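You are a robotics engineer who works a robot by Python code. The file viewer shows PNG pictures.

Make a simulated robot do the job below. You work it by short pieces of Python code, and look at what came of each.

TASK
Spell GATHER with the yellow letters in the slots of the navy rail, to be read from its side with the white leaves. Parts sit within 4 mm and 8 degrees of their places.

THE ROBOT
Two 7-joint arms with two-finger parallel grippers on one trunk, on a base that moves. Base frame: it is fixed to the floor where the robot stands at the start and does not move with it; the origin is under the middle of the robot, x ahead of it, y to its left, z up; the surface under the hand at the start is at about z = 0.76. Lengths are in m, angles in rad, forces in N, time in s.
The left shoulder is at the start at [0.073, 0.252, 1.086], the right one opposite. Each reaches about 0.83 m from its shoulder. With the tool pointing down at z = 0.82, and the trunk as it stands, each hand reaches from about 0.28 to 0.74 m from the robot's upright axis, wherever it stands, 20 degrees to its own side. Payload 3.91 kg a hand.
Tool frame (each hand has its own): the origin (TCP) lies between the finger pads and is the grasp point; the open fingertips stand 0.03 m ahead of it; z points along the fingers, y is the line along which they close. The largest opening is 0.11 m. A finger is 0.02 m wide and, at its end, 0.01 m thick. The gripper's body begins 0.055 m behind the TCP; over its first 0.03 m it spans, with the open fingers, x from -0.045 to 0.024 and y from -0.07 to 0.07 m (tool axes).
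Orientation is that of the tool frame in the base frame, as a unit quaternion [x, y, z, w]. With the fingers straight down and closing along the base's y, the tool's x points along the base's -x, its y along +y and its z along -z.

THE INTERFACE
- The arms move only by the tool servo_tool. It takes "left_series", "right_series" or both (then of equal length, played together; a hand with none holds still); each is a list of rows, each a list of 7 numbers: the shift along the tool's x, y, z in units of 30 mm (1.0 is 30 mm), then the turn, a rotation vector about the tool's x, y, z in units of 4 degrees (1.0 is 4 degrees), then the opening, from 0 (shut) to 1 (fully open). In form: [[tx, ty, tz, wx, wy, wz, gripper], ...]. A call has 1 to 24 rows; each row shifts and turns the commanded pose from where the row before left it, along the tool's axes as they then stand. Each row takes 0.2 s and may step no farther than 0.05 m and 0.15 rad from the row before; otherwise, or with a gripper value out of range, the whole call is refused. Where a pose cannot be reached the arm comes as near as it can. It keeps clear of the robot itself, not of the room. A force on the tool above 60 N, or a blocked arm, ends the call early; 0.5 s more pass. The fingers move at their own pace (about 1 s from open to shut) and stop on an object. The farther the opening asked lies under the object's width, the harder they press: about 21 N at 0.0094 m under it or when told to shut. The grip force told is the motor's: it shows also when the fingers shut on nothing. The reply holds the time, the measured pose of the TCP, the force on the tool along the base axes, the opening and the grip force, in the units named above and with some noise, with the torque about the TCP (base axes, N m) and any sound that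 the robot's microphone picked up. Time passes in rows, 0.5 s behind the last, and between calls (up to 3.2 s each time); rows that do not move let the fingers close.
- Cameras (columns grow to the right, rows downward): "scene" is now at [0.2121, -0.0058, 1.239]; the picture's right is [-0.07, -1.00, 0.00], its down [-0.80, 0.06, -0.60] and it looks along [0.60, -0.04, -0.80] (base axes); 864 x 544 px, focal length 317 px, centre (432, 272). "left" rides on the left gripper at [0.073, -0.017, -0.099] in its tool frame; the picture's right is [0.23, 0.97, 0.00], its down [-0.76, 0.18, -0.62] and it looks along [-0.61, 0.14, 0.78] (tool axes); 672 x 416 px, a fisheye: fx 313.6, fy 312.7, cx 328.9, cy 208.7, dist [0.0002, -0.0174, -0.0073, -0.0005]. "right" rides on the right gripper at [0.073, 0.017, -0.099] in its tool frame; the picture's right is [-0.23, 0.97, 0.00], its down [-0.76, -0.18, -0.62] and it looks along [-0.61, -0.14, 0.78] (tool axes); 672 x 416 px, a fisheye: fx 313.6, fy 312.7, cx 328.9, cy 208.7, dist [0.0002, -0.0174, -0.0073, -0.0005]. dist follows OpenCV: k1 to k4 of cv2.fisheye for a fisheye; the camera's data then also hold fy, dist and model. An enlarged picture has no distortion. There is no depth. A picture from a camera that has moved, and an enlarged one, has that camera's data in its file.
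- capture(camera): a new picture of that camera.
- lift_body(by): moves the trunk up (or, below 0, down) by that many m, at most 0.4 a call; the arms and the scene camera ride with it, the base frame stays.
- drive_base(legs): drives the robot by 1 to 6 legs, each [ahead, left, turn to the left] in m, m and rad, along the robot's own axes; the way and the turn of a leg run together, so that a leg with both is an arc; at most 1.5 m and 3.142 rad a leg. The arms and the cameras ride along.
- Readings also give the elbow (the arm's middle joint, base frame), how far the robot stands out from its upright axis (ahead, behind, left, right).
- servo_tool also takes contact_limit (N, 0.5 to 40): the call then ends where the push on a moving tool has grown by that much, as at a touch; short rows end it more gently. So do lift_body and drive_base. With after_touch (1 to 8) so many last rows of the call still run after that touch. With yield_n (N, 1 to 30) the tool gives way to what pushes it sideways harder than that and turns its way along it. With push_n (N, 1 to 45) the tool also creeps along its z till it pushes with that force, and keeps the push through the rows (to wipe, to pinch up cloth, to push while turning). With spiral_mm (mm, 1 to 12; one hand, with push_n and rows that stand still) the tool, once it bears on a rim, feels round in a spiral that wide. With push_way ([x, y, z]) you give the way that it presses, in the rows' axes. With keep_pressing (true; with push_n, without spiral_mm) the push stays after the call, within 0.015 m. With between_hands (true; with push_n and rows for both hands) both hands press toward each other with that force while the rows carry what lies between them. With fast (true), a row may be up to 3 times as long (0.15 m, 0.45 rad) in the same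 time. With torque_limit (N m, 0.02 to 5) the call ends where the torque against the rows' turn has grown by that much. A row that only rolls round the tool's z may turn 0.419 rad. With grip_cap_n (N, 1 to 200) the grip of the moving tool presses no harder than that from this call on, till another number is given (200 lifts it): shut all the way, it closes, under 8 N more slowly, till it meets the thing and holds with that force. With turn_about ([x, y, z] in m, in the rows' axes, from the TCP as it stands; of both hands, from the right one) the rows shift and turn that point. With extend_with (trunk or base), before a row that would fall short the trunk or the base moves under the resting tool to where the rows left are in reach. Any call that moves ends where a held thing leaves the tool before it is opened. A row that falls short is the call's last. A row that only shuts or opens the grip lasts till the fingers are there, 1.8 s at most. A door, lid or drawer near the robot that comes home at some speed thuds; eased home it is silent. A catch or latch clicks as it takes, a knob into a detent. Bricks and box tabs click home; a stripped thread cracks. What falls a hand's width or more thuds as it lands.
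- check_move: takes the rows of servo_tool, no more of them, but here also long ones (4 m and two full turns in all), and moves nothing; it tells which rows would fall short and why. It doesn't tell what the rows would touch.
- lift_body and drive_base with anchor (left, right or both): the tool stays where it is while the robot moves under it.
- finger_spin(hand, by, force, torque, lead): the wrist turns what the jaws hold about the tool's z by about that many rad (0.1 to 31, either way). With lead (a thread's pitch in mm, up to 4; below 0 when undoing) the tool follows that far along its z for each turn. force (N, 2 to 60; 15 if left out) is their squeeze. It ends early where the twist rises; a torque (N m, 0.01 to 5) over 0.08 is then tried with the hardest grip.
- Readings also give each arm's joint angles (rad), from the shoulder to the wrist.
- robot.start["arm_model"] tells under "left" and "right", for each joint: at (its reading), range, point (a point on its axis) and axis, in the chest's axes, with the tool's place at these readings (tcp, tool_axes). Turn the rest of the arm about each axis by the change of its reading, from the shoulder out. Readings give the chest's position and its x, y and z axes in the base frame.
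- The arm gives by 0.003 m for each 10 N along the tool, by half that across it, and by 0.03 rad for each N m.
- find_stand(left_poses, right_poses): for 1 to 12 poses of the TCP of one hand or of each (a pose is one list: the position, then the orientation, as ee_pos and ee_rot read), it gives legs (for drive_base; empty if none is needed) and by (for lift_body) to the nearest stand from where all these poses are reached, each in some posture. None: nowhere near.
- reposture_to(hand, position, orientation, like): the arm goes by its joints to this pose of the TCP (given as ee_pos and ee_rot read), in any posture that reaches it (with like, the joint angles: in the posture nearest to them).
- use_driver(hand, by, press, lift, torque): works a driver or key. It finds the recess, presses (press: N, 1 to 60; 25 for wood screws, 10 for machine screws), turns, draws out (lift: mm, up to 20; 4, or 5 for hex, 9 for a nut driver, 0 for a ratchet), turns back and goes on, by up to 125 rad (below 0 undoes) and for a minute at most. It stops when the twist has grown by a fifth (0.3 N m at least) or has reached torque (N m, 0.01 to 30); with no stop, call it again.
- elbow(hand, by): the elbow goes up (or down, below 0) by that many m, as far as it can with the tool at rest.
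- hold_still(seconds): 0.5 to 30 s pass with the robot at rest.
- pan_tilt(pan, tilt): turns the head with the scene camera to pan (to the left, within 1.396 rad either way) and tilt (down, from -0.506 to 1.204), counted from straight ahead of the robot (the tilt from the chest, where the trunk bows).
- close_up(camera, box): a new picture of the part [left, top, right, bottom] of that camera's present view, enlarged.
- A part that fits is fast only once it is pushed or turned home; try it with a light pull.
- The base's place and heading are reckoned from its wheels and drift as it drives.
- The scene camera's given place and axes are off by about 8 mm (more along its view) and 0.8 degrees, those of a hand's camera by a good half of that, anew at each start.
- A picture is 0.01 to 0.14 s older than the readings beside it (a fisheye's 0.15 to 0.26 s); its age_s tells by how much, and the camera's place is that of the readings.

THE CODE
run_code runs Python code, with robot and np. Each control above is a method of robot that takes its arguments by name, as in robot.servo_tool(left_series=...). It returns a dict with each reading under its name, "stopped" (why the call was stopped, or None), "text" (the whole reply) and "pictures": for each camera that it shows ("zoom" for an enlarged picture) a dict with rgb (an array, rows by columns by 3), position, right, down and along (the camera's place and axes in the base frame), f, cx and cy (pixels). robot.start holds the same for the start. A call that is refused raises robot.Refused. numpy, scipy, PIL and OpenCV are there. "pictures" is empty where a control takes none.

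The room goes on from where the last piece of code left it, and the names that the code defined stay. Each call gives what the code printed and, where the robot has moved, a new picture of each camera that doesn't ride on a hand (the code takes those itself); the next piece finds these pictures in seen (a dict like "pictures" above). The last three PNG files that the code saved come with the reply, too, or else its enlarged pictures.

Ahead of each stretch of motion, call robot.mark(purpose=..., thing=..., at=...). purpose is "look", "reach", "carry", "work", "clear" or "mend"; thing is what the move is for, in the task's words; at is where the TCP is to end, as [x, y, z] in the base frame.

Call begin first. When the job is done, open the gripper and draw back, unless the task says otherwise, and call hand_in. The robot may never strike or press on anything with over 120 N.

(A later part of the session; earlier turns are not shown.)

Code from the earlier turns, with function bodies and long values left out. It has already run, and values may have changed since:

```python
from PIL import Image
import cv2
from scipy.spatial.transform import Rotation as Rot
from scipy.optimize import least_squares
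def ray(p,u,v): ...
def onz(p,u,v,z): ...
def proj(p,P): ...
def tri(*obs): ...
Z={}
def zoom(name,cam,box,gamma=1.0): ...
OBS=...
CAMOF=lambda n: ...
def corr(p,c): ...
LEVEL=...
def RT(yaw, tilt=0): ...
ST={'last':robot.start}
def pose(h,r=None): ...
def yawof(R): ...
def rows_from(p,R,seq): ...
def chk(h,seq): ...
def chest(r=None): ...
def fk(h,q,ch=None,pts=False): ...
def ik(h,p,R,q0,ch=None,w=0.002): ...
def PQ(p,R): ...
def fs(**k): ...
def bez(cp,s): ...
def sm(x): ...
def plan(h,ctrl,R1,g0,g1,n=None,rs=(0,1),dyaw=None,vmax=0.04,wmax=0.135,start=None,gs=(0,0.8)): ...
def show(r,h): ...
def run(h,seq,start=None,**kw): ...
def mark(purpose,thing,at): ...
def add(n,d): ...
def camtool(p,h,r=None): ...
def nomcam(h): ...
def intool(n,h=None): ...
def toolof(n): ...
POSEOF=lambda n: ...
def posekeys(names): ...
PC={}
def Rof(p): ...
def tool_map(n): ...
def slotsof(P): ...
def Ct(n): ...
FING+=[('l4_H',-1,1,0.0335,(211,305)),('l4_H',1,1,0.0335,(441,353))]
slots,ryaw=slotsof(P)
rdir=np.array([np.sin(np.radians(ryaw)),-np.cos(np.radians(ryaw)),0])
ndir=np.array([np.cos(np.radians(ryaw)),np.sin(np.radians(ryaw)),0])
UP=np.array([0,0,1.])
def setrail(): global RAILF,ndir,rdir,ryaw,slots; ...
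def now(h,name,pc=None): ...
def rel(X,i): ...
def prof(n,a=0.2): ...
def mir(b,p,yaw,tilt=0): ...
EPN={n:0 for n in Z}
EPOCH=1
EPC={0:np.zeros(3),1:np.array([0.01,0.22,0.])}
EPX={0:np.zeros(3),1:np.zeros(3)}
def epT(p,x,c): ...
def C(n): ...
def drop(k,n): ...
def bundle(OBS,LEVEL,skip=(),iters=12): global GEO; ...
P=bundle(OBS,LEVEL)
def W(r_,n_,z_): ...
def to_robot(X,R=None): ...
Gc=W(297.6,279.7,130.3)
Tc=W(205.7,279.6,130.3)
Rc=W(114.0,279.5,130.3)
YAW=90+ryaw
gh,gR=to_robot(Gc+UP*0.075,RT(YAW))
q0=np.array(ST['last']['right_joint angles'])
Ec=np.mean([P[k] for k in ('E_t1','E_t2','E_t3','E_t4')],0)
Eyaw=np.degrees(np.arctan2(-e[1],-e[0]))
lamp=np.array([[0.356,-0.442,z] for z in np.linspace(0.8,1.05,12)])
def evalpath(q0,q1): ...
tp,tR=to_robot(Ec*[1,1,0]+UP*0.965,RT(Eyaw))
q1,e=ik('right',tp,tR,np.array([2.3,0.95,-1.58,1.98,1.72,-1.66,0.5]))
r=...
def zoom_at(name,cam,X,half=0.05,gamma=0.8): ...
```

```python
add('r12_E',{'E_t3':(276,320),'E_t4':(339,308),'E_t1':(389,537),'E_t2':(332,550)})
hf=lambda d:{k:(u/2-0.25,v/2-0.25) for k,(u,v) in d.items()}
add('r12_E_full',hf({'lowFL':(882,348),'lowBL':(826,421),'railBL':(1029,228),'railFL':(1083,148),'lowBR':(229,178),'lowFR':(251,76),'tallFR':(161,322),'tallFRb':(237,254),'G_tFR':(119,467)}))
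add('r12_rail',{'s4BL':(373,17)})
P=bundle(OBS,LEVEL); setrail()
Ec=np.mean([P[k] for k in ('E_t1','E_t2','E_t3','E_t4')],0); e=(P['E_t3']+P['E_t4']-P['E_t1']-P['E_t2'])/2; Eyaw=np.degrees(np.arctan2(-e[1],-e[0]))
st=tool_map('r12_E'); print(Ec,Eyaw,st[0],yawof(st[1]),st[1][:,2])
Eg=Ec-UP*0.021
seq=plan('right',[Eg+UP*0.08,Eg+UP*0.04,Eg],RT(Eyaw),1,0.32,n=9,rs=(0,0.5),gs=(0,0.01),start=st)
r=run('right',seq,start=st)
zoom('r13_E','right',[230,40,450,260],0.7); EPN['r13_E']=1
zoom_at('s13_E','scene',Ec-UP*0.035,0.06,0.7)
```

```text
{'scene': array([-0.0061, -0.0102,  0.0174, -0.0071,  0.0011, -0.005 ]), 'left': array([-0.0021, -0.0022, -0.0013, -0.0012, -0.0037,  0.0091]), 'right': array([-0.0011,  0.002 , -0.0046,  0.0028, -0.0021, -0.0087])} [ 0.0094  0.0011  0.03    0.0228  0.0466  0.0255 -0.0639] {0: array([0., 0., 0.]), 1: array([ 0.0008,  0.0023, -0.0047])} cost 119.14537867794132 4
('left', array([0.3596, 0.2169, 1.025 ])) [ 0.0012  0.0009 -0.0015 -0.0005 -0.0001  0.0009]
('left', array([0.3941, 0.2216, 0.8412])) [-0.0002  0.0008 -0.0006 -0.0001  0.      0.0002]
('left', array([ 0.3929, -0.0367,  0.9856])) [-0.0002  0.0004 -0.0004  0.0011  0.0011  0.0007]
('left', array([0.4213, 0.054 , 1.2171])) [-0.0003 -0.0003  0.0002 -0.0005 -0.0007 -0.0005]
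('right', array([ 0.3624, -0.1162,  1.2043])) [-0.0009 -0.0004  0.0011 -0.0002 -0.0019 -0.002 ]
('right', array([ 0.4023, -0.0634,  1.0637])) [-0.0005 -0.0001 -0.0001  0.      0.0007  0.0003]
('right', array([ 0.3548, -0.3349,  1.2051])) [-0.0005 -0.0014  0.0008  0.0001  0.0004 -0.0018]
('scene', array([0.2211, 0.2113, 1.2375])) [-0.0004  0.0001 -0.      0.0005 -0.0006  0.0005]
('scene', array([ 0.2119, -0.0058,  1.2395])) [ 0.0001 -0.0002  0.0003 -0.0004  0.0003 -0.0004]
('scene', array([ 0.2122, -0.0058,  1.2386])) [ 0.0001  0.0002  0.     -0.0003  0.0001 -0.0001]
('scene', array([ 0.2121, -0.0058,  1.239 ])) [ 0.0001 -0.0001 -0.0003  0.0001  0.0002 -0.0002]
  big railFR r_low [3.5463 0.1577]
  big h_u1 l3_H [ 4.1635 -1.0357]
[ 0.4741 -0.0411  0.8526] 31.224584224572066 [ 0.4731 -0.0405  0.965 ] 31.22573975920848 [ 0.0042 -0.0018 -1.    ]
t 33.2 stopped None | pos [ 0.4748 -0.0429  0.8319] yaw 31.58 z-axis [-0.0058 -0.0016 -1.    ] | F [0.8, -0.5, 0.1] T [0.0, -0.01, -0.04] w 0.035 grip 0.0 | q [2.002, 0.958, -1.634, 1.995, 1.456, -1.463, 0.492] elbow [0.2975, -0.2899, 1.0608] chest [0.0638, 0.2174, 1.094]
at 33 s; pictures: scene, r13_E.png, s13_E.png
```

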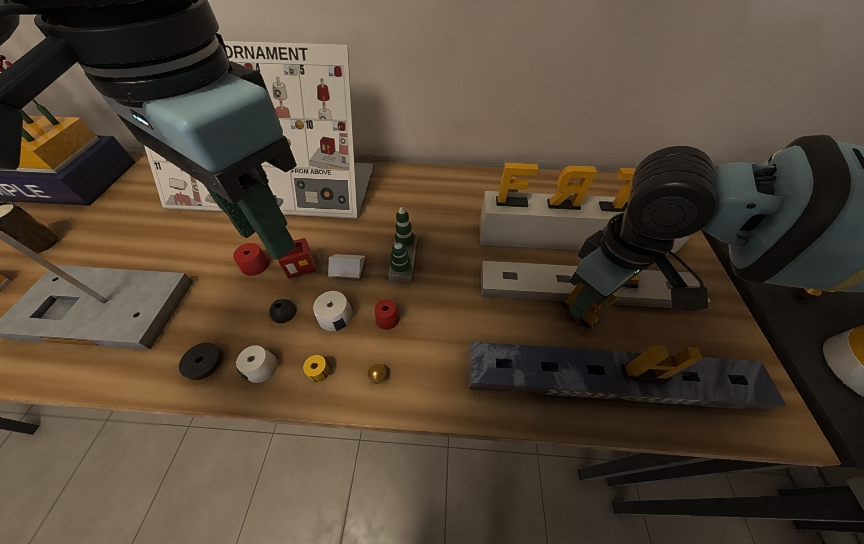

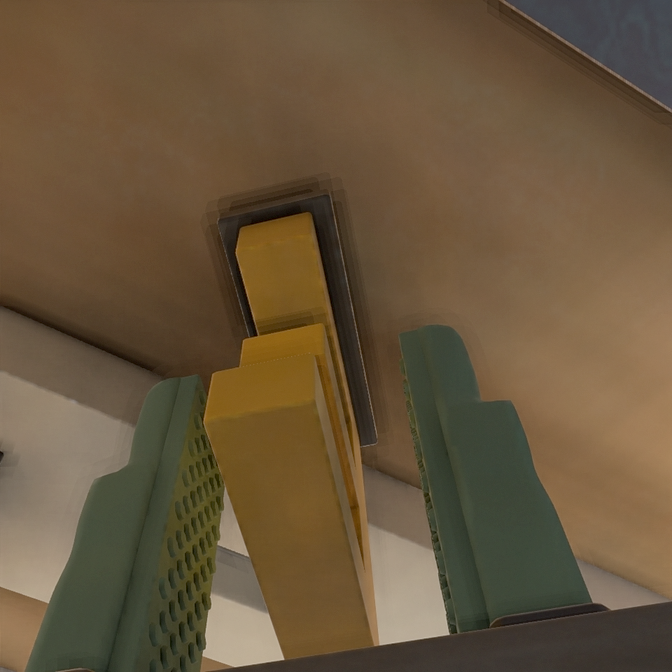

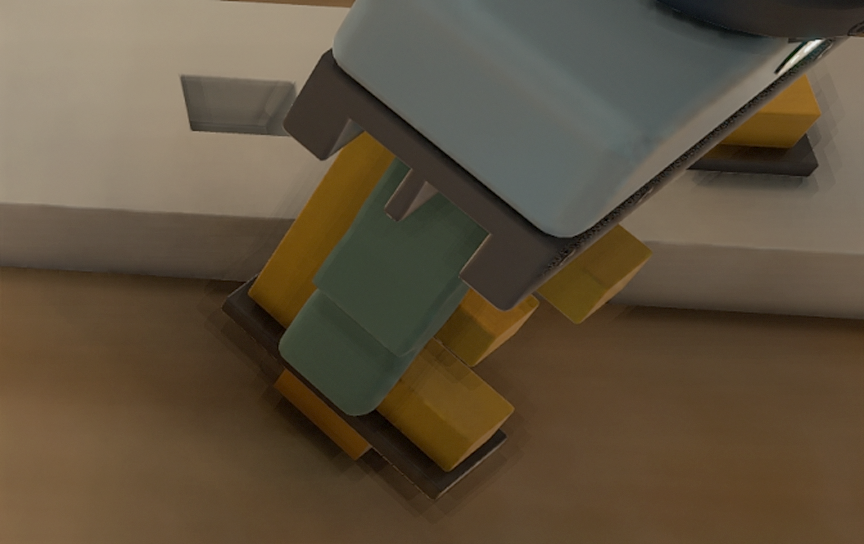

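```python
add('r13_E',{'E_t3':(204,421),'E_t4':(315,402),'E_p3':(218,222),'E_p4':(329,196),'E_p1':(374,444)})
add('r12_E',{'E_p3':(273,244),'E_p4':(353,223),'E_p1':(392,434)})
add('s13_E',{'E_t3':(652,252),'E_t4':(610,288),'E_p4':(438,492),'E_p3':(507,436),'E_p1':(223,302)})
FING+=[('r13_E',-1,1,0.035,(198,375)),('r13_E',1,1,0.035,(400,334))]
LEVEL.append(['E_p1','E_p3','E_p4'])
P=bundle(OBS,LEVEL); setrail()
pt,Rt=tool_map('r13_E'); print(pt,yawof(Rt),Rt[:,2])
for k in P:
    if k[0]=='E': print(k,P[k],'in tool',1000*Rt.T@(P[k]-pt))
```

```text
{'scene': array([-0.006 , -0.0099,  0.0174, -0.0075,  0.0014, -0.0044]), 'left': array([-0.002 , -0.0022, -0.0012, -0.0009, -0.0039,  0.0094]), 'right': array([-0.0011,  0.0022, -0.0045,  0.0041, -0.0023, -0.0089])} [ 0.0094  0.0011  0.0299  0.0228  0.0464  0.0255 -0.0639] {0: array([0., 0., 0.]), 1: array([ 0.0014,  0.0027, -0.0046])} cost 131.43050028563633 4
('left', array([0.3596, 0.2169, 1.025 ])) [ 0.0012  0.0007 -0.0015 -0.0004 -0.0002  0.0011]
('left', array([0.3941, 0.2216, 0.8412])) [-0.0003  0.0005 -0.0007  0.0001 -0.      0.0002]
('left', array([ 0.3929, -0.0367,  0.9856])) [-0.      0.0004 -0.0003  0.0008  0.0015  0.0009]
('left', array([0.4213, 0.054 , 1.2171])) [-0.0003 -0.0004  0.0002 -0.0003 -0.0008 -0.0004]
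('right', array([ 0.3624, -0.1162,  1.2043])) [-0.0015 -0.0007  0.0009 -0.0002 -0.0024 -0.0016]
('right', array([ 0.4023, -0.0634,  1.0637])) [-0.0007 -0.0007 -0.0005  0.0005  0.0006  0.0007]
('right', array([ 0.4024, -0.0657,  0.932 ])) [ 0.0005  0.0021  0.0008 -0.0002  0.0007 -0.0007]
('right', array([ 0.3548, -0.3349,  1.2051])) [-0.0006 -0.0016  0.0008 -0.0004  0.0003 -0.0016]
('scene', array([0.2211, 0.2113, 1.2375])) [-0.0001  0.0002 -0.0001  0.0002 -0.0003  0.0004]
('scene', array([0.2213, 0.2111, 1.2371])) [-0.0001  0.0001  0.0001  0.0002 -0.0003  0.0004]
('scene', array([ 0.2119, -0.0058,  1.2395])) [ 0.0001 -0.0003  0.0003 -0.0003  0.0003 -0.0005]
('scene', array([ 0.2122, -0.0058,  1.2386])) [ 0.0001  0.0001 -0.     -0.0002  0.0001 -0.0001]
('scene', array([ 0.2121, -0.0058,  1.239 ])) [ 0.0001 -0.0002 -0.0002  0.0001  0.0002 -0.0004]
  big railFR r_low [3.5828 0.1735]
  big h_u1 l3_H [ 4.0777 -0.9998]
[ 0.4745 -0.0407  0.8331] 31.250675712357292 [-0.0079 -0.0016 -1.    ]
E_t1 [ 0.4925 -0.0223  0.8523] in tool [-24.7582   6.4293 -19.3848]
E_t2 [ 0.4992 -0.0337  0.8524] in tool [-24.5964  -6.7866 -19.4728]
E_t3 [ 0.4555 -0.0603  0.852 ] in tool [ 26.5134  -6.8393 -18.7366]
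E_t4 [ 0.4486 -0.0488  0.8524] in tool [ 26.448    6.5612 -19.0384]
E_p3 [ 0.4563 -0.0649  0.7788] in tool [ 27.6647 -11.4275  54.5088]
E_p4 [ 0.4452 -0.0464  0.7787] in tool [27.6122 10.1801 54.6935]
E_p1 [ 0.4929 -0.0178  0.7785] in tool [-28.0501   9.8535  54.4671]
at 33 s; pictures: none, as the robot has not moved
```

```python
def boxpts(lo,hi,step=0.004):
    g=[np.linspace(a,b,max(2,int((b-a)/step)+1)) for a,b in zip(lo,hi)]; X=np.stack(np.meshgrid(*g,indexing='ij'),-1).reshape(-1,3)
    on=np.zeros(len(X),bool)
    for j in range(3): on|=np.isclose(X[:,j],lo[j])|np.isclose(X[:,j],hi[j])
    return X[on]
def handpts(w):
    h=w/2
    return np.r_[boxpts([-.01,h,0.008],[.01,h+.0105,.03]),boxpts([-.01,-h-.0105,0.008],[.01,-h,.03]),boxpts([-.011,h,-.055],[.011,h+.016,.008]),boxpts([-.011,-h-.016,-.055],[.011,-h,.008]),
        boxpts([-.024,-.054,-.13],[.024,.054,-.055],.006),boxpts([-.046,-.025,-.12],[-.024,.025,-.055],.006),boxpts([.058,-.002,-.135],[.10,.036,-.088],.006)]
LET=np.r_[boxpts([-.026,-.007,-.073],[.026,.007,0]),boxpts([-.028,-.011,-.077],[.028,.011,-.073]),boxpts([-.011,-.006,-.093],[.011,.006,-.077])]  # letter frame: x reading, y normal, z up, origin top middle
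def LF(yaw): return Rot.from_euler('z',yaw,degrees=True).as_matrix()@np.array([[0,1,0],[-1,0,0],[0,0,1.]])  # letter axes for a normal at this yaw
OB={}
def addletter(n,top,yaw): OB[n]=(top,LF(yaw),np.array([-.026,-.007,-.073]),np.array([.026,.007,0]))
def addrb(n,lo,hi): OB[n]=(slots[0].copy(),RAILF.T.copy(),np.array(lo)/1000,np.array(hi)/1000)
addrb('rail',[-46,-30,-32],[367,30,0]);addrb('tall',[-25,250,-32],[346,310,53]);addrb('low',[-25,130,-32],[346,190,-6])
addletter('H',slots[3]+UP*0.077,ryaw);addletter('F',W(22.3,279.5,130.3),ryaw);addletter('C',W(205.7,160,71),ryaw)
Gc=W(297.6,279.7,130.3);Tc=W(205.7,279.6,130.3);Rc=W(114.0,279.5,130.3); YAW=90+ryaw
for n_,c_ in (('G',Gc),('T',Tc),('R',Rc)): addletter(n_,c_,ryaw)
def clear(seq,w,held=None,skip=(),start=None):
    pts=handpts(w); out={}
    if held is not None: pts=np.r_[pts,held]
    prev=start; full=[]
    for s_ in seq:
        if prev is not None: full.append(((prev[0]+s_[0])/2,s_[1]))
        full.append(s_[:2]); prev=s_
    for i,(p,R) in enumerate(full):
        X=p+pts@R.T
        for n,(o,A,lo,hi) in OB.items():
            if n in skip: continue
            Y=(X-o)@A; d=np.linalg.norm(np.maximum(0,np.maximum(lo-Y,Y-hi)),axis=1).min()
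            if n not in out or d<out[n][0]: out[n]=(d,i)
    return {n:(round(float(d)*1000),i//2) for n,(d,i) in out.items() if d<0.04}
def heldpts(top,A,pt,Rt): return (top+LET@A.T-pt)@Rt
def relpose(top,A,pt,Rt): return Rt.T@(top-pt),Rt.T@A
def toolfor(top,A,rp): R=A@rp[1].T; return top-R@rp[0],R
print(np.round(LF(ryaw),3),rdir,ndir)
Ec=np.mean([P[k] for k in ('E_t1','E_t2','E_t3','E_t4')],0)
rp=relpose(Ec,LF(Eyaw-90),pt,Rt); rp=(rp[0]*[1,0,1],rp[1]); print(rp)
hv,Rh=toolfor(slots[4]+UP*(0.093+0.007),LF(ryaw),rp); print(hv,yawof(Rh))
seq=[(pt,Rt,0)]+plan('right',[pt+UP*0.11,[0.43,-0.13,1.02],hv+UP*0.15,hv+UP*0.05,hv],Rh,0,0,start=(pt,Rt),rs=(0.1,0.7),vmax=0.035)
print(len(seq),clear(seq,0.014,heldpts(Ec,LF(Eyaw-90),pt,Rt)),max(s_[0][2] for s_ in seq))
print(robot.check_move(right_series=rows_from(pt,Rt,seq))['text'])
```

```text
[[-0.146  0.989  0.   ]
 [-0.989 -0.146  0.   ]
 [ 0.     0.     1.   ]] [-0.1462 -0.9893  0.    ] [ 0.9893 -0.1462  0.    ]
(array([ 0.0009, -0.    , -0.0192]), array([[ 1.    ,  0.0005,  0.0076],
       [ 0.0005, -1.    ,  0.0027],
       [ 0.0076, -0.0027, -1.    ]]))
[ 0.3586 -0.1511  0.8722] 81.61879696817259
15 {'rail': (7, 14), 'low': (3, 0), 'H': (8, 11), 'C': (32, 0)} 0.9828616018887801
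every row is in reach
at 33 s; pictures: scene
```

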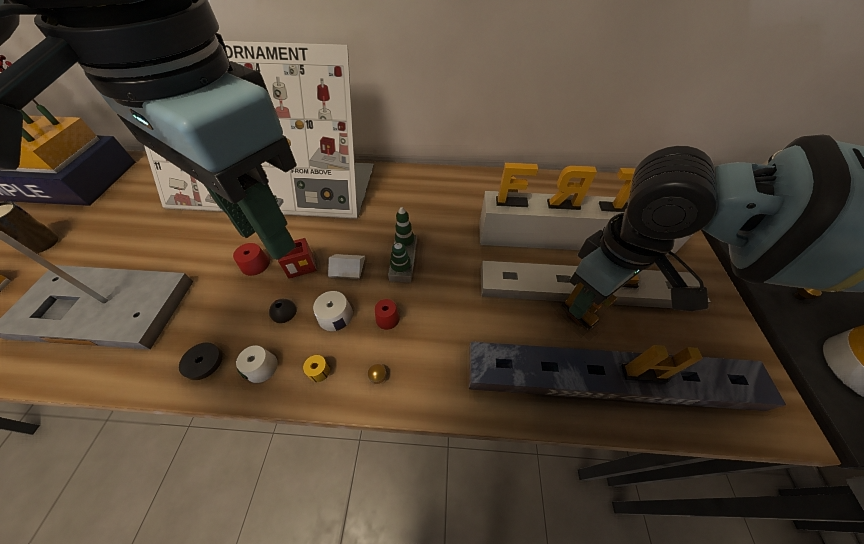

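```python
seq=[(pt,Rt,0)]+plan('right',[pt+UP*0.11,[0.43,-0.13,1.02],hv+UP*0.15+rdir*0.02,hv+UP*0.05+rdir*0.006,hv],Rh,0,0,start=(pt,Rt),rs=(0.1,0.7),vmax=0.033)
print(len(seq),clear(seq,0.014,heldpts(Ec,LF(Eyaw-90),pt,Rt)))
mark('carry','letter E',to_robot(hv-UP*0.023))
r=run('right',seq,start=(pt,Rt))
zoom('r14','right',[210,20,470,280],0.7); EPN['r14']=1
zoom_at('s14','scene',slots[4]+UP*0.03,0.06,0.65)
zoom_at('l14','left',slots[4]+UP*0.03,0.08,0.7)
print(tool_map('r14')[0]-hv)
```

```text
15 {'rail': (7, 14), 'low': (3, 0), 'H': (10, 14), 'C': (32, 0)}
t 37.1 stopped None | pos [ 0.36   -0.1543  0.8691] yaw 81.49 z-axis [-0.0015 -0.0013 -1.    ] | F [-0.4, 0.8, -1.1] T [-0.01, 0.01, 0.0] w 0.0138 grip 21.1 | q [1.977, 1.492, -1.534, 2.344, 1.496, -1.517, -0.571] elbow [0.1348, -0.3645, 1.0793] chest [0.0645, 0.2173, 1.0966]
[ 0.0026 -0.0024 -0.0019]
at 37 s; pictures: scene, r14.png, s14.png, l14.png
```

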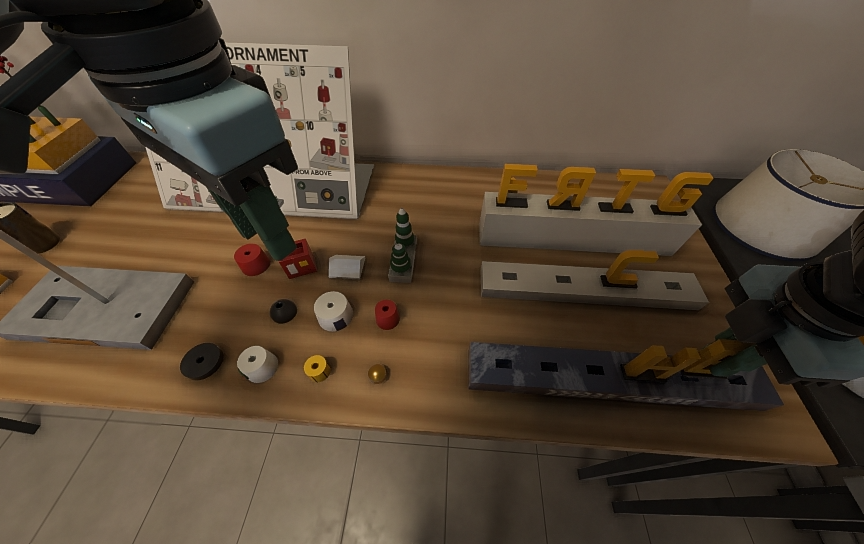

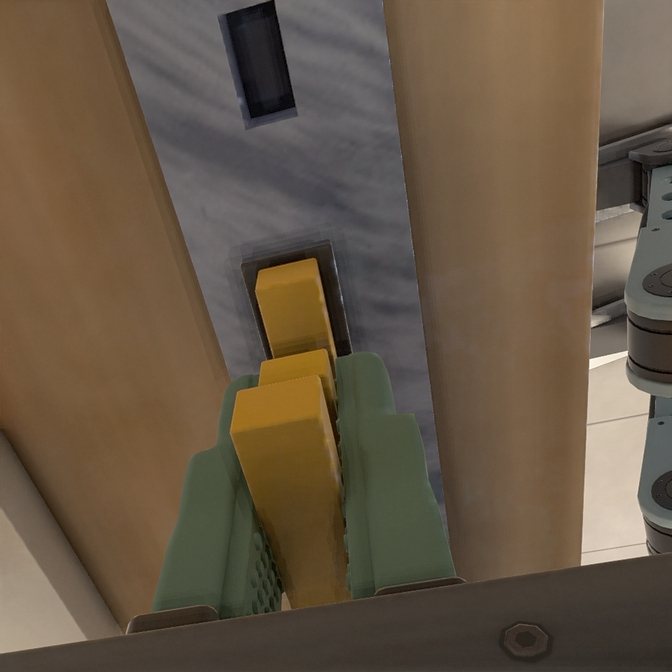

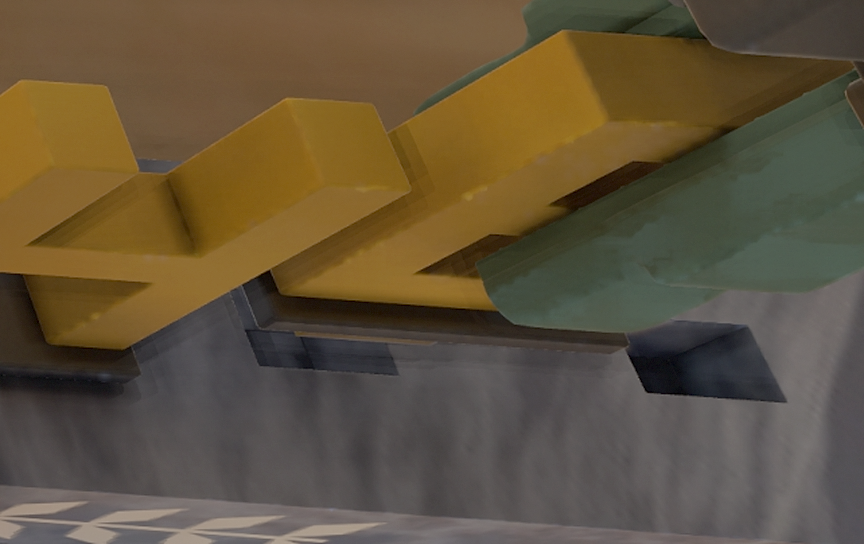

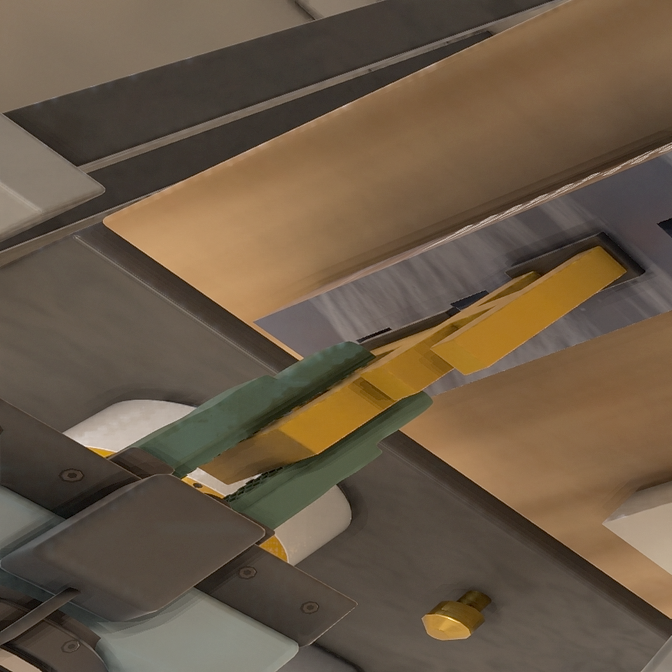

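```python
def crop(n,box,k,out,gamma=0.6):
    im=Z[n]['rgb'][box[1]:box[3],box[0]:box[2]]; im=(255*(im/255.)**gamma).astype(np.uint8)
    Image.fromarray(im).resize((im.shape[1]*k,im.shape[0]*k),Image.BICUBIC).save(out)
crop('r14',(200,220,400,460),4,'c1.png')
crop('s14',(220,260,660,400),3,'c2.png')
LM={'tFL':(-.0256,-.0067,0),'tFR':(.0256,-.0067,0),'tBL':(-.0256,.0067,0),'tBR':(.0256,.0067,0)}
for nm,z_ in (('p',-.0733),('b',-.077)):
    for c_,(a_,b_) in {'FL':(-1,-1),'FR':(1,-1),'BL':(-1,1),'BR':(1,1)}.items(): LM[nm+c_]=(a_*.0279,b_*.0108,z_)
def railpt(k):
    if k[0]=='s' and k[1].isdigit(): return slots[int(k[1])]+rdir*0.0117*(1 if k[3]=='R' else -1)+ndir*0.0065*(1 if k[2]=='B' else -1)
    return P[k]
def localfit(obs,top0,A0,tool=None,lines={}):
    """obs: {picture:{name:(u,v)}}; letter corner names from LM, rail names from the map. lines: {picture:[(n_mm,u,v)]} points on the rail's top long edges"""
    pics=list(obs)
    def cam(n,d): return corr(C(n),d)
    def res(x,dbg=False):
        top=top0+x[:3];A=Rot.from_rotvec(x[3:6]).as_matrix()@A0;r=[]
        for i,n in enumerate(pics):
            d=x[6+6*i:12+6*i];c=cam(n,d);r+=list(d/([.002]*3+[.002]*3))
            for k,uv in obs[n].items():
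                X=top+A@LM[k] if k in LM else railpt(k); e=proj(c,X)[0]-uv; r+=list(e/1.5)
                if dbg: print('  ',n,k,np.round(e,1),end=';')
            for nn,u,v in lines.get(n,[]):
                e=rel(onz(c,u,v,slots[3][2]),0)[1]-nn; r.append(e/0.3)
                if dbg: print('  line',n,round(e,2),end=';')
            if dbg: print('\n   cam shift',d)
        r+=list(x[3:6]/0.008)
        return np.array(r)
    s=least_squares(res,np.zeros(6+6*len(pics)),x_scale=0.001); res(s.x,True)
    for i,n in enumerate(pics): PC[n]=PC.get(n,0)+s.x[6+6*i:12+6*i]
    return top0+s.x[:3],Rot.from_rotvec(s.x[3:6]).as_matrix()@A0
def report(top,A,i):
    print('top',rel(top,i),'plate',rel(top-A[:,2]*0.077,i),'peg',rel(top-A[:,2]*0.093,i),'rot(r,n,z) deg',np.degrees(RAILF@Rot.from_matrix(A@LF(ryaw).T).as_rotvec()))
print([rel(P[k],0) for k in ('railFL','railFR','railBL','railBR')])
print(np.round([[rel(P[f's{i}{c_}'],i)[:2] for c_ in ('BL','BR','FR','FL')] for i in range(6)],1).reshape(6,8))
```

```text
[array([-46.8969, -29.8198,  -0.2603]), array([367.4186, -29.7276,  -0.021 ]), array([-46.756 ,  29.8147,   0.0005]), array([367.7308,  29.7496,  -0.0583])]
[[-11.5   6.5  11.8   6.7  11.7  -6.6 -11.7  -6.5]
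 [-11.7   6.6  11.6   6.5  11.9  -6.3 -11.6  -6.4]
 [-11.7   6.4  11.5   6.3  11.5  -6.5 -11.7  -6.5]
 [-11.8   6.2  11.6   6.3  11.6  -6.5 -11.7  -6.4]
 [-11.7   6.3  11.6   6.7  11.7  -6.5 -11.6  -6.6]
 [-11.8   6.3  11.7   6.8  11.8  -6.3 -11.5  -6.6]]
at 37 s; pictures: c1.png, c2.png
```

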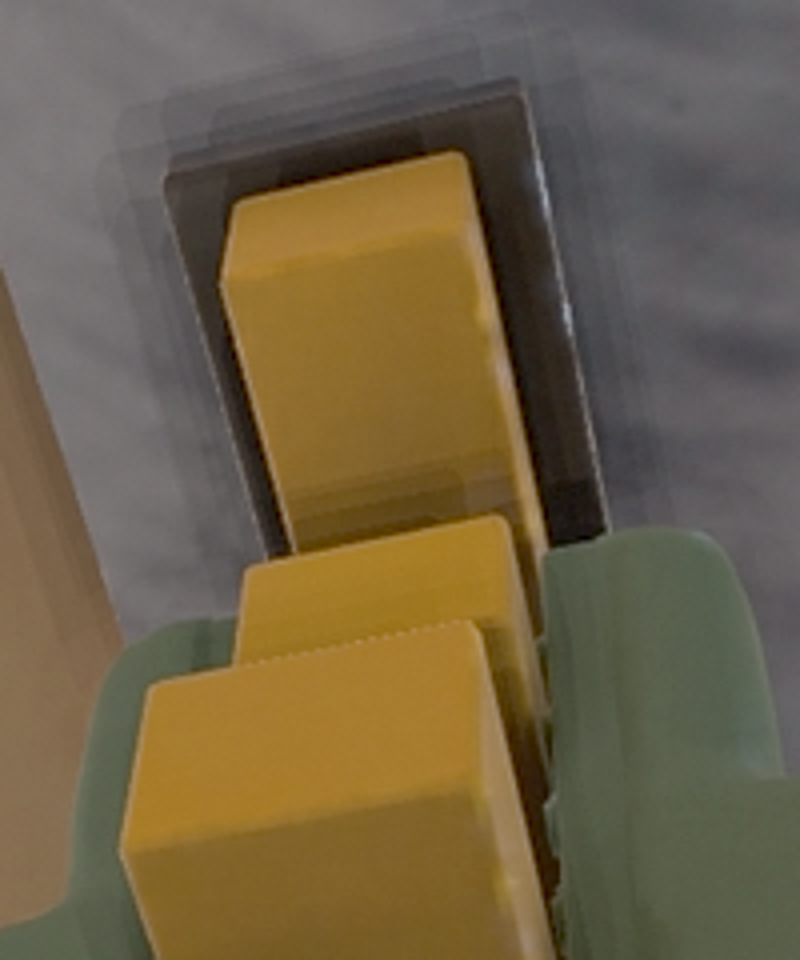

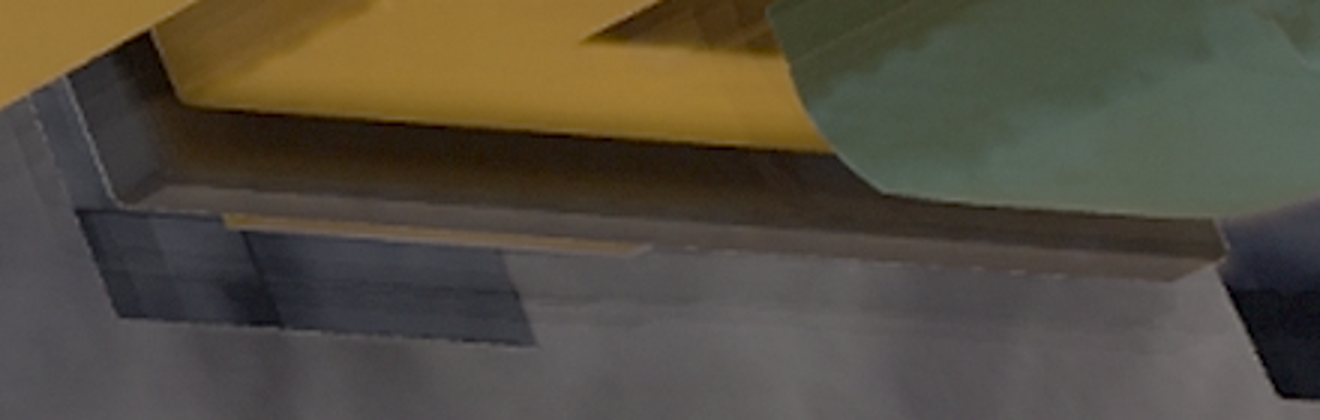

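```python
pt,Rt=tool_map('r14')
obs={'r14':{'s5BR':(219,16),'s5FR':(274,1),'s5FL':(298,115),'s5BL':(244,129),'pBR':(240.8,265.8),'bBR':(243,260),'pFR':(331.3,243.3),'bFR':(330,239.5),'tBR':(230.3,433.3),'tFR':(320,417.5)},
 's14':{'s4FL':(259.7,365.7),'s4FR':(399,375.3),'s4BL':(230,288),'s5FL':(646,393),'s5FR':(788,403),'s5BR':(748,325),'bFL':(258.7,328.3),'pFL':(275,321),'bFR':(610,353.7),'pFR':(629.3,346),'tBL':(566,30),'tFL':(607,121)}}
top,A=localfit(obs,pt+Rt@rp[0],Rt@rp[1],lines={'r14':[(29.8,114,0),(29.8,228,374),(-29.8,383,0),(-29.8,452,575)]})
report(top,A,4); pt,Rt=tool_map('r14'); print(relpose(top,A,pt,Rt)); report(pt+Rt@rp[0],Rt@rp[1],4)
```

```text
r14 s5BR [-0.1 -0.7];   r14 s5FR [ 0.4 -1.9];   r14 s5FL [0.2 1.5];   r14 s5BL [3.2 1. ];   r14 pBR [ 0.7 -1.4];   r14 bBR [-0.3 -0.6];   r14 pFR [-0.9  0.7];   r14 bFR [-0.  -0.2];   r14 tBR [1.8 0.7];   r14 tFR [-1.3 -0.1];  line r14 -1.18;  line r14 0.79;  line r14 -0.34;  line r14 0.09;
   cam shift [ 0.0005  0.0002 -0.0013  0.0014  0.0024 -0.0041]
   s14 s4FL [-0.3 -0.6];   s14 s4FR [ 0.9 -0.4];   s14 s4BL [-0.2  2.3];   s14 s5FL [-0.5 -0.9];   s14 s5FR [-0.4 -1. ];   s14 s5BR [0.6 1. ];   s14 bFL [-0.2  0.3];   s14 pFL [-2.1  0.1];   s14 bFR [ 1.4 -0.2];   s14 pFR [-0.9  0.1];   s14 tBL [-1.   1.2];   s14 tFL [ 2.4 -1.7];
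   cam shift [-0.0009 -0.0004 -0.0014 -0.0002 -0.0009 -0.0001]
top [  0.6368   1.86   100.0146] plate [ 0.9553  1.7984 23.0153] peg [1.0215 1.7855 7.0155] rot(r,n,z) deg [-0.0455 -0.2371 -0.173 ]
(array([-0.001,  0.   , -0.02 ]), array([[ 1.    ,  0.0015,  0.0025],
       [ 0.0015, -1.    , -0.0008],
       [ 0.0025,  0.0008, -1.    ]]))
top [ 2.5575  1.884  99.1588] plate [ 2.4883  2.0928 22.1591] peg [2.4739 2.1362 6.1591] rot(r,n,z) deg [ 0.1553  0.0516 -0.1149]
at 37 s; pictures: none, as the robot has not moved
```

```python
def tz(n,u,v,z): return 1000*onz(Ct(n),u,v,z)
print(Ct('r14')['position'])
for n,pts in (('r13_E',[(204,421,-.019),(315,402,-.019),(214,372,-.007),(317,354,-.007),(218,222,.0543),(329,196,.0543),(198,375,.03),(400,334,.03)]),('r14',[(230.3,433.3,-.019),(320,417.5,-.019),(237.5,390.7,-.007),(319,375,-.007),(240.8,265.8,.0543),(331.3,243.3,.0543),(336,357,.03)])):
    print(n,[np.round(tz(n,*p_),1)[:2].tolist() for p_ in pts])
crop('r13_E',(180,170,420,450),3,'c1.png')
```

```text
[ 0.0739  0.0161 -0.1039]
r13_E [[26.8, -6.9], [26.4, 6.7], [27.0, -6.7], [26.6, 7.1], [27.7, -11.3], [27.7, 10.3], [9.2, -18.4], [9.1, 18.7]]
r14 [[24.2, -7.1], [24.0, 6.8], [24.9, -6.8], [24.8, 7.0], [26.2, -11.1], [26.5, 11.1], [9.5, 8.1]]
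at 37 s; pictures: c1.png
```

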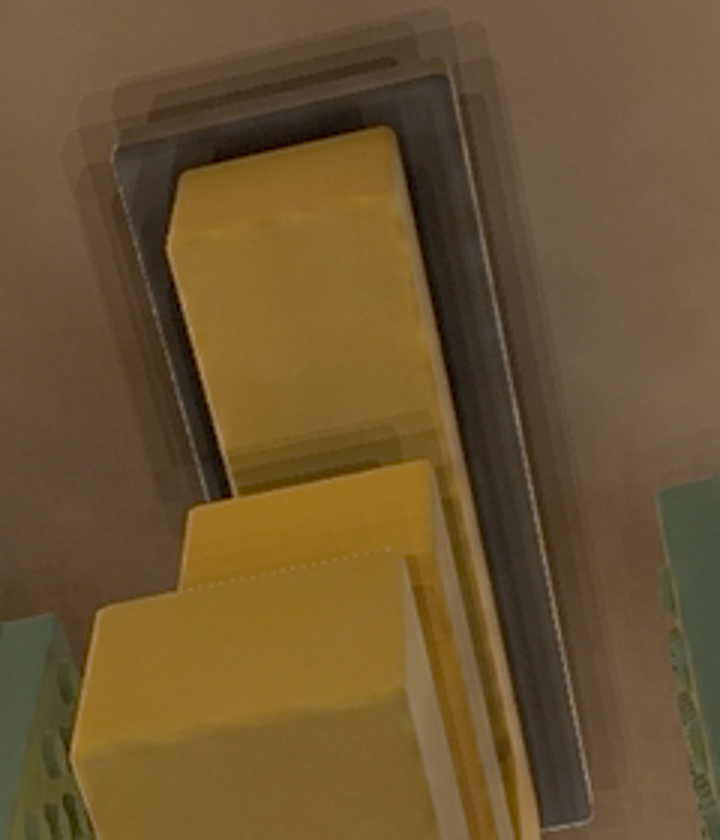

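```python
zoom('r15','right',[210,20,470,280],0.7); EPN['r15']=1
zoom_at('s15','scene',slots[4]+UP*0.03,0.06,0.65)
print(Z['r15']['position'],Z['r14']['position'],Z['r15']['age_s'],Z['s15']['position'],Z['s14']['position'],Z['s15']['cx'],Z['s14']['cx'],Z['s15']['cy'],Z['s14']['cy'])
a_=Z['r14']['rgb'].astype(float).mean(2);b_=Z['r15']['rgb'].astype(float).mean(2)
print(cv2.phaseCorrelate(a_[0:200,150:400],b_[0:200,150:400]),cv2.phaseCorrelate(a_[240:450,220:350],b_[240:450,220:350]))
```

```text
[ 0.3341 -0.2234  0.9697] [ 0.3341 -0.2234  0.9697] 0.21 [0.2207 0.2112 1.2396] [0.2207 0.2112 1.2396] -1759.3 -1759.3 -511.7 -511.7
((0.028109639608260295, 0.03521048923991543), 0.9703892130061128) ((0.502472433161472, -0.008155130030928603), 0.9905581171173516)
at 37 s; pictures: r15.png, s15.png
```

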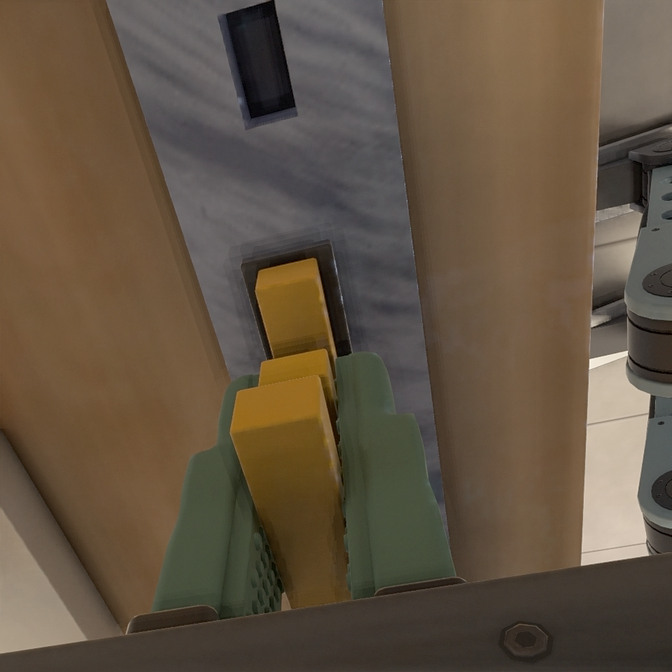

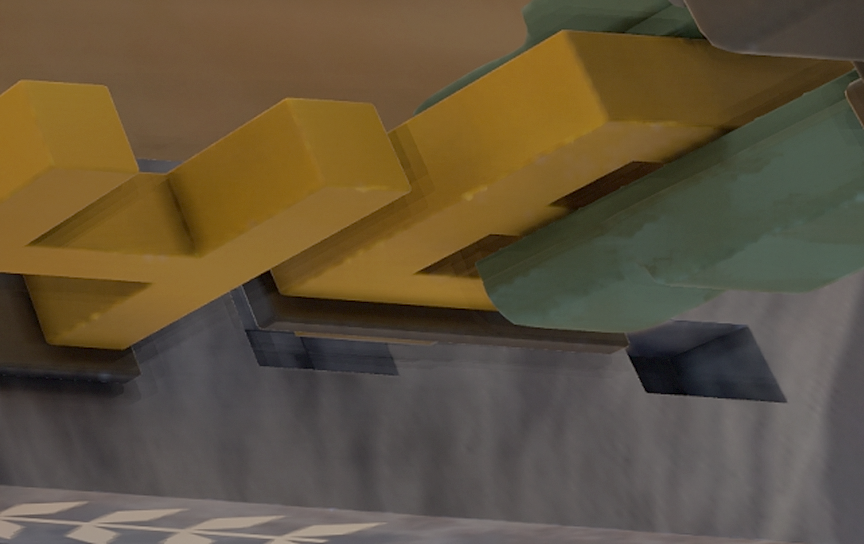

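```python
def insert(h,top,A,i,pt,Rt,limit=7,gain=0.85):
    rp=relpose(top,A,pt,Rt); peg=top-A[:,2]*0.093; e=rel(peg,i)/1000
    w=Rot.from_matrix(LF(ryaw)@A.T).as_rotvec(); dR=Rot.from_rotvec(w if np.linalg.norm(w)>np.radians(0.5) else 0*w).as_matrix()
    R2=dR@Rt; pegt=Rt.T@(peg-pt); base=peg-RAILF.T@np.array([e[0]*gain,e[1]*gain,0])
    zs=[z for z in (e[2]-0.001,0.0035,0.001,-0.002,-0.006,-0.010,-0.013,-0.0155,-0.0175,-0.019,-0.0205) if z<=e[2]-0.001+1e-9]
    seq=[(base+UP*(z-e[2])-R2@pegt,R2,0) for z in zs]
    r=run(h,seq,start=(pt,Rt),contact_limit=limit); return r,rp
r,rp=insert('right',top,A,4,pt,Rt)
zoom('r16','right',[210,20,470,280],0.7); EPN['r16']=1; PC['r16']=PC['r14']
zoom_at('s16','scene',slots[4]+UP*0.03,0.06,0.65)
pt2,Rt2=tool_map('r16'); report(pt2+Rt2@rp[0],Rt2@rp[1],4)
```

```text
t 38.8 stopped stopped in row 6 (right hand): the force on the tool changed by as much as was asked; the commanded pose now lies on the row's line, as far along as the tool got | pos [ 0.3585 -0.1522  0.8622] yaw 81.49 z-axis [-0.0002 -0.0028 -1.    ] | F [0.2, 0.2, -1.7] T [-0.01, -0.01, 0.0] w 0.0138 grip 21.0 | q [1.955, 1.489, -1.541, 2.351, 1.473, -1.497, -0.559] elbow [0.1378, -0.3641, 1.081] chest [0.0643, 0.2174, 1.0966]
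top [-0.8791 -1.8112 92.5263] plate [-0.5657 -1.8407 15.527 ] peg [-0.5006 -1.8468 -0.4729] rot(r,n,z) deg [-0.0217 -0.2332 -0.1299]
at 39 s; pictures: scene, r16.png, s16.png
```

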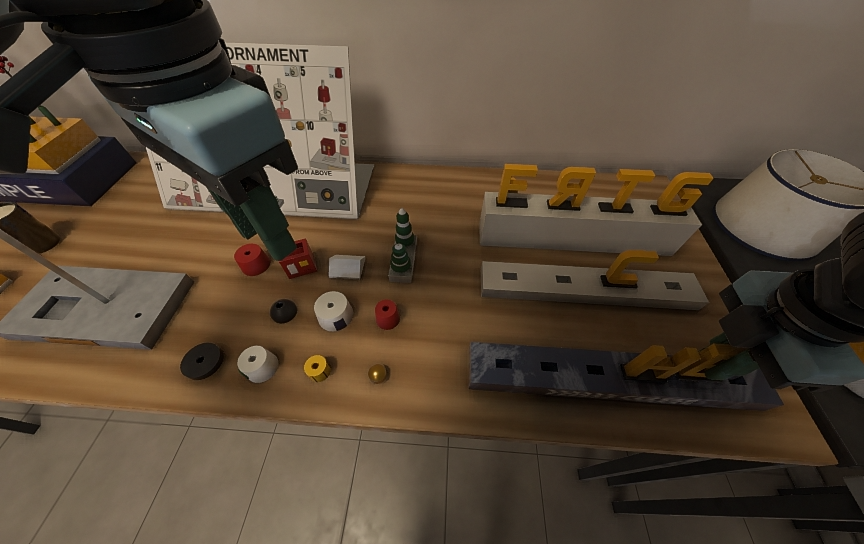

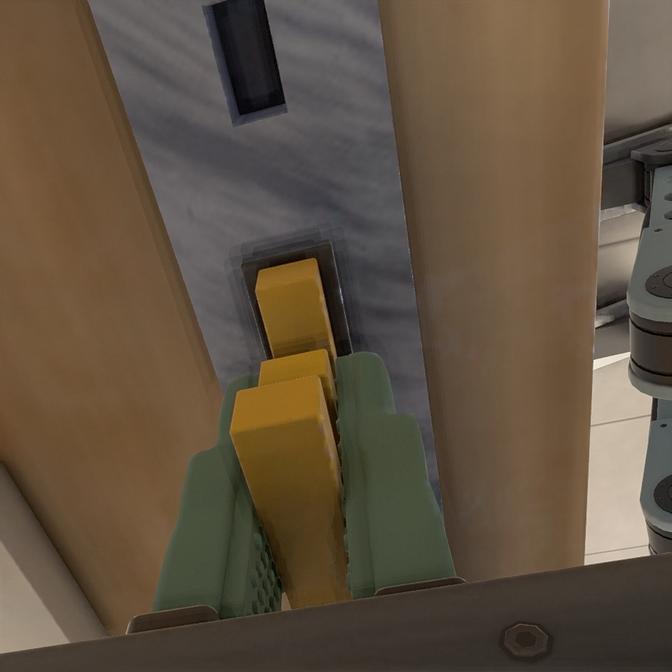

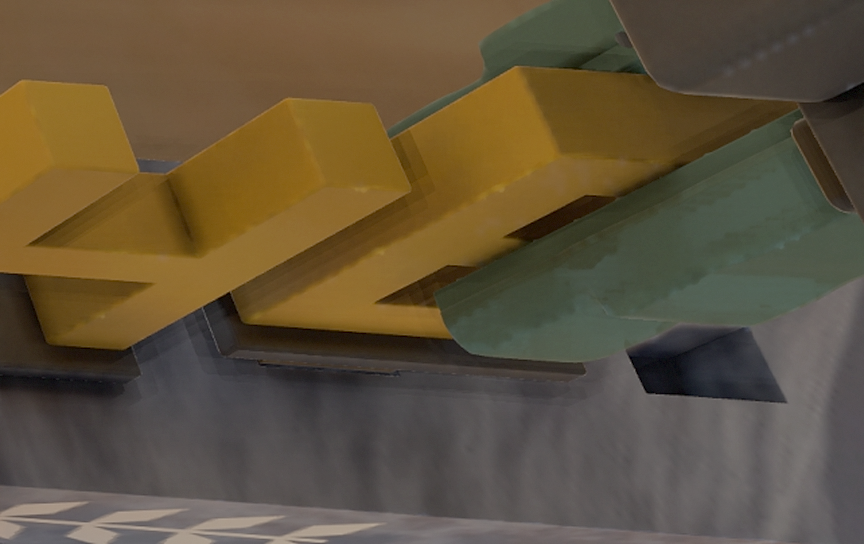

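```python
crop('s16',(190,280,630,420),3,'c2.png')
Ein={k:obs['r14'][k] for k in ('pBR','bBR','pFR','bFR','tBR','tFR')}
obs={'r16':{'s5BR':(203,7),'s5FL':(288,111),'s5BL':(232,126),**Ein},
 's16':{'s4FL':(259.7,365.7),'s4FR':(399,375.3),'s5FL':(646,393),'s5FR':(788,403),'s5BR':(748,325),'bFL':(220,355),'pFL':(236,348),'bFR':(568,380),'pFR':(586,373),'tBL':(518,66),'tFL':(559,157)}}
PC['s16']=PC['s14']
top,A=localfit(obs,pt2+Rt2@rp[0],Rt2@rp[1],lines={'r16':[(29.8,88,0),(29.8,218,400),(-29.8,376,0),(-29.8,448,575)]})
report(top,A,4); pt2,Rt2=tool_map('r16'); print(relpose(top,A,pt2,Rt2))
```

```text
r16 s5BR [-1.7 -2.2];   r16 s5FL [-1.5  2.2];   r16 s5BL [0.5 1.3];   r16 pBR [-0.8 -1.6];   r16 bBR [-1.7 -0.8];   r16 pFR [-1.2  0.6];   r16 bFR [-0.3 -0.3];   r16 tBR [0.5 1.6];   r16 tFR [-0.6  0.7];  line r16 -0.07;  line r16 1.5;  line r16 -0.06;  line r16 -0.18;
   cam shift [-0.0014 -0.0001  0.003   0.0029  0.002  -0.0016]
   s16 s4FL [-0.3 -0.8];   s16 s4FR [ 0.9 -0.6];   s16 s5FL [-0.5 -1.2];   s16 s5FR [-0.4 -1.3];   s16 s5BR [0.6 0.8];   s16 bFL [0.4 0.6];   s16 pFL [-1.7  0.4];   s16 bFR [0.4 1.2];   s16 pFR [-1.1  1.2];   s16 tBL [0.2 1.5];   s16 tFL [ 1.4 -1.9];
   cam shift [ 0.0003  0.0001 -0.0009  0.0008 -0.0011  0.0006]
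top [-1.119  -0.4479 91.9496] plate [-0.9512 -0.2793 14.95  ] peg [-0.9163 -0.2442 -1.0499] rot(r,n,z) deg [ 0.1258 -0.1245 -0.2959]
(array([-0.    ,  0.0002, -0.0221]), array([[ 1.    ,  0.0069,  0.0071],
       [ 0.0068, -1.    ,  0.0031],
       [ 0.0072, -0.003 , -1.    ]]))
at 39 s; pictures: c2.png
```

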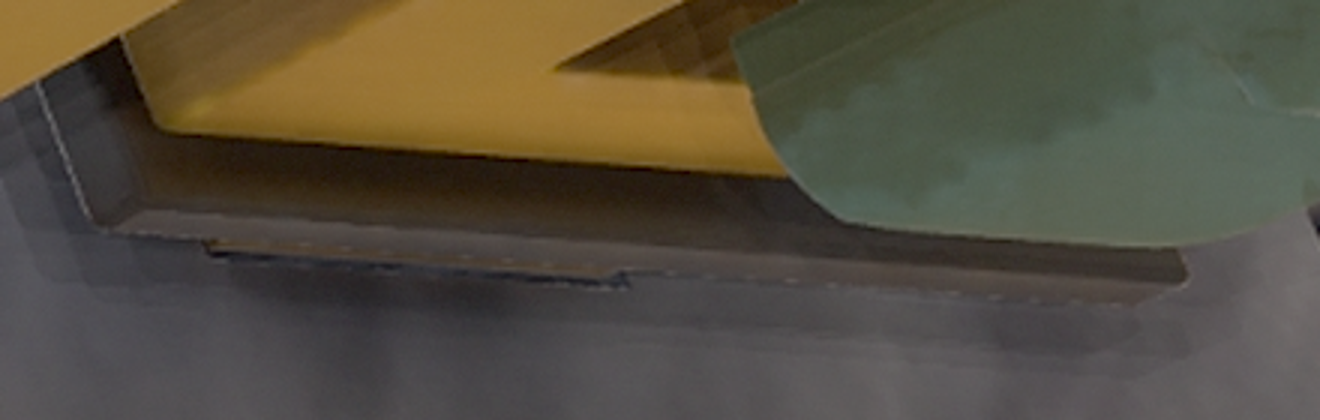

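```python
d0=RAILF.T@np.array([0.0006,0.0001,0])
seq=[(pt2+d0+UP*dz,Rt2,0) for dz in (0,-0.002,-0.005,-0.008,-0.011,-0.0135,-0.0155,-0.017,-0.018,-0.019)]
r=run('right',seq,start=(pt2,Rt2),contact_limit=8)
zoom('r17','right',[210,20,470,280],0.7); EPN['r17']=1; PC['r17']=PC['r16']
zoom_at('s17','scene',slots[4]+UP*0.03,0.06,0.65)
pt3,Rt3=tool_map('r17'); print('moved',1000*RAILF@(pt3-pt2))
```

```text
t 41.4 stopped stopped in row 10 (right hand): the force on the tool changed by as much as was asked; the commanded pose now lies on the row's line, as far along as the tool got | pos [ 0.3583 -0.1524  0.847 ] yaw 81.49 z-axis [-0.0002 -0.0028 -1.    ] | F [1.4, -1.6, 0.7] T [0.01, -0.02, 0.01] w 0.0138 grip 21.2 | q [1.918, 1.485, -1.557, 2.344, 1.435, -1.463, -0.557] elbow [0.1391, -0.3644, 1.0748] chest [0.0643, 0.2173, 1.0966]
moved [  0.5859   0.2465 -14.6245]
at 41 s; pictures: scene, r17.png, s17.png
```

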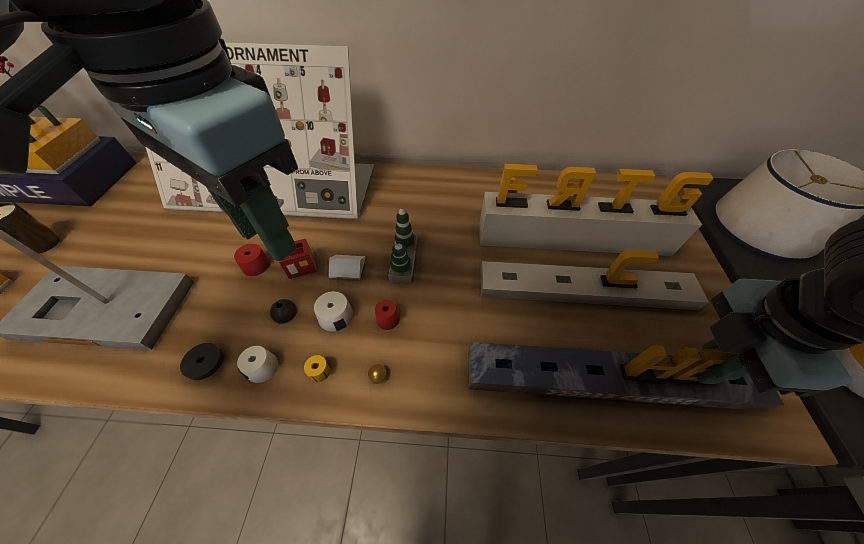

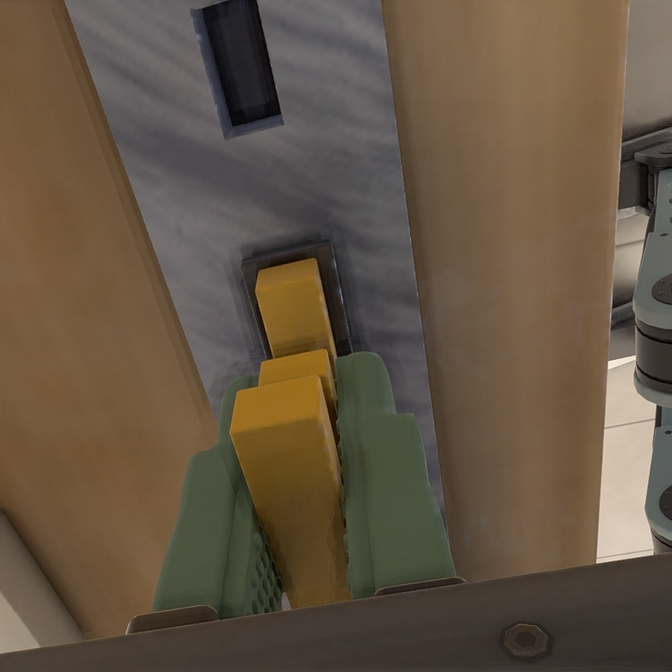

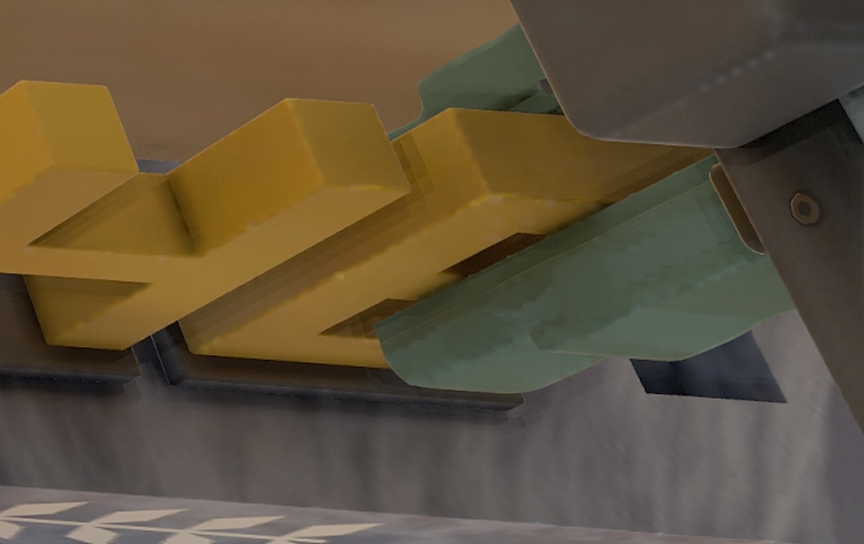

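```python
addletter('E',slots[4]+UP*0.077,ryaw)
Gg=Gc-UP*0.021
seq=[(pt3,Rt3,0.32)]+plan('right',[pt3+UP*0.12,pt3+UP*0.2+ndir*0.03,Gg+UP*0.2-ndir*0.03,Gg+UP*0.12,Gg+UP*0.05,Gg],RT(YAW),0.32,0.32,start=(pt3,Rt3),rs=(0.2,0.7),vmax=0.04)
print(len(seq),clear(seq,0.035),max(s_[0][2] for s_ in seq))
t=robot.check_move(right_series=rows_from(pt3,Rt3,seq))['text']; print(t)
```

```text
16 {'rail': (25, 0), 'tall': (26, 15), 'H': (29, 0), 'G': (7, 12), 'T': (39, 15), 'E': (6, 2)} 1.0351437848244573
every row is in reach
at 41 s; pictures: scene
```

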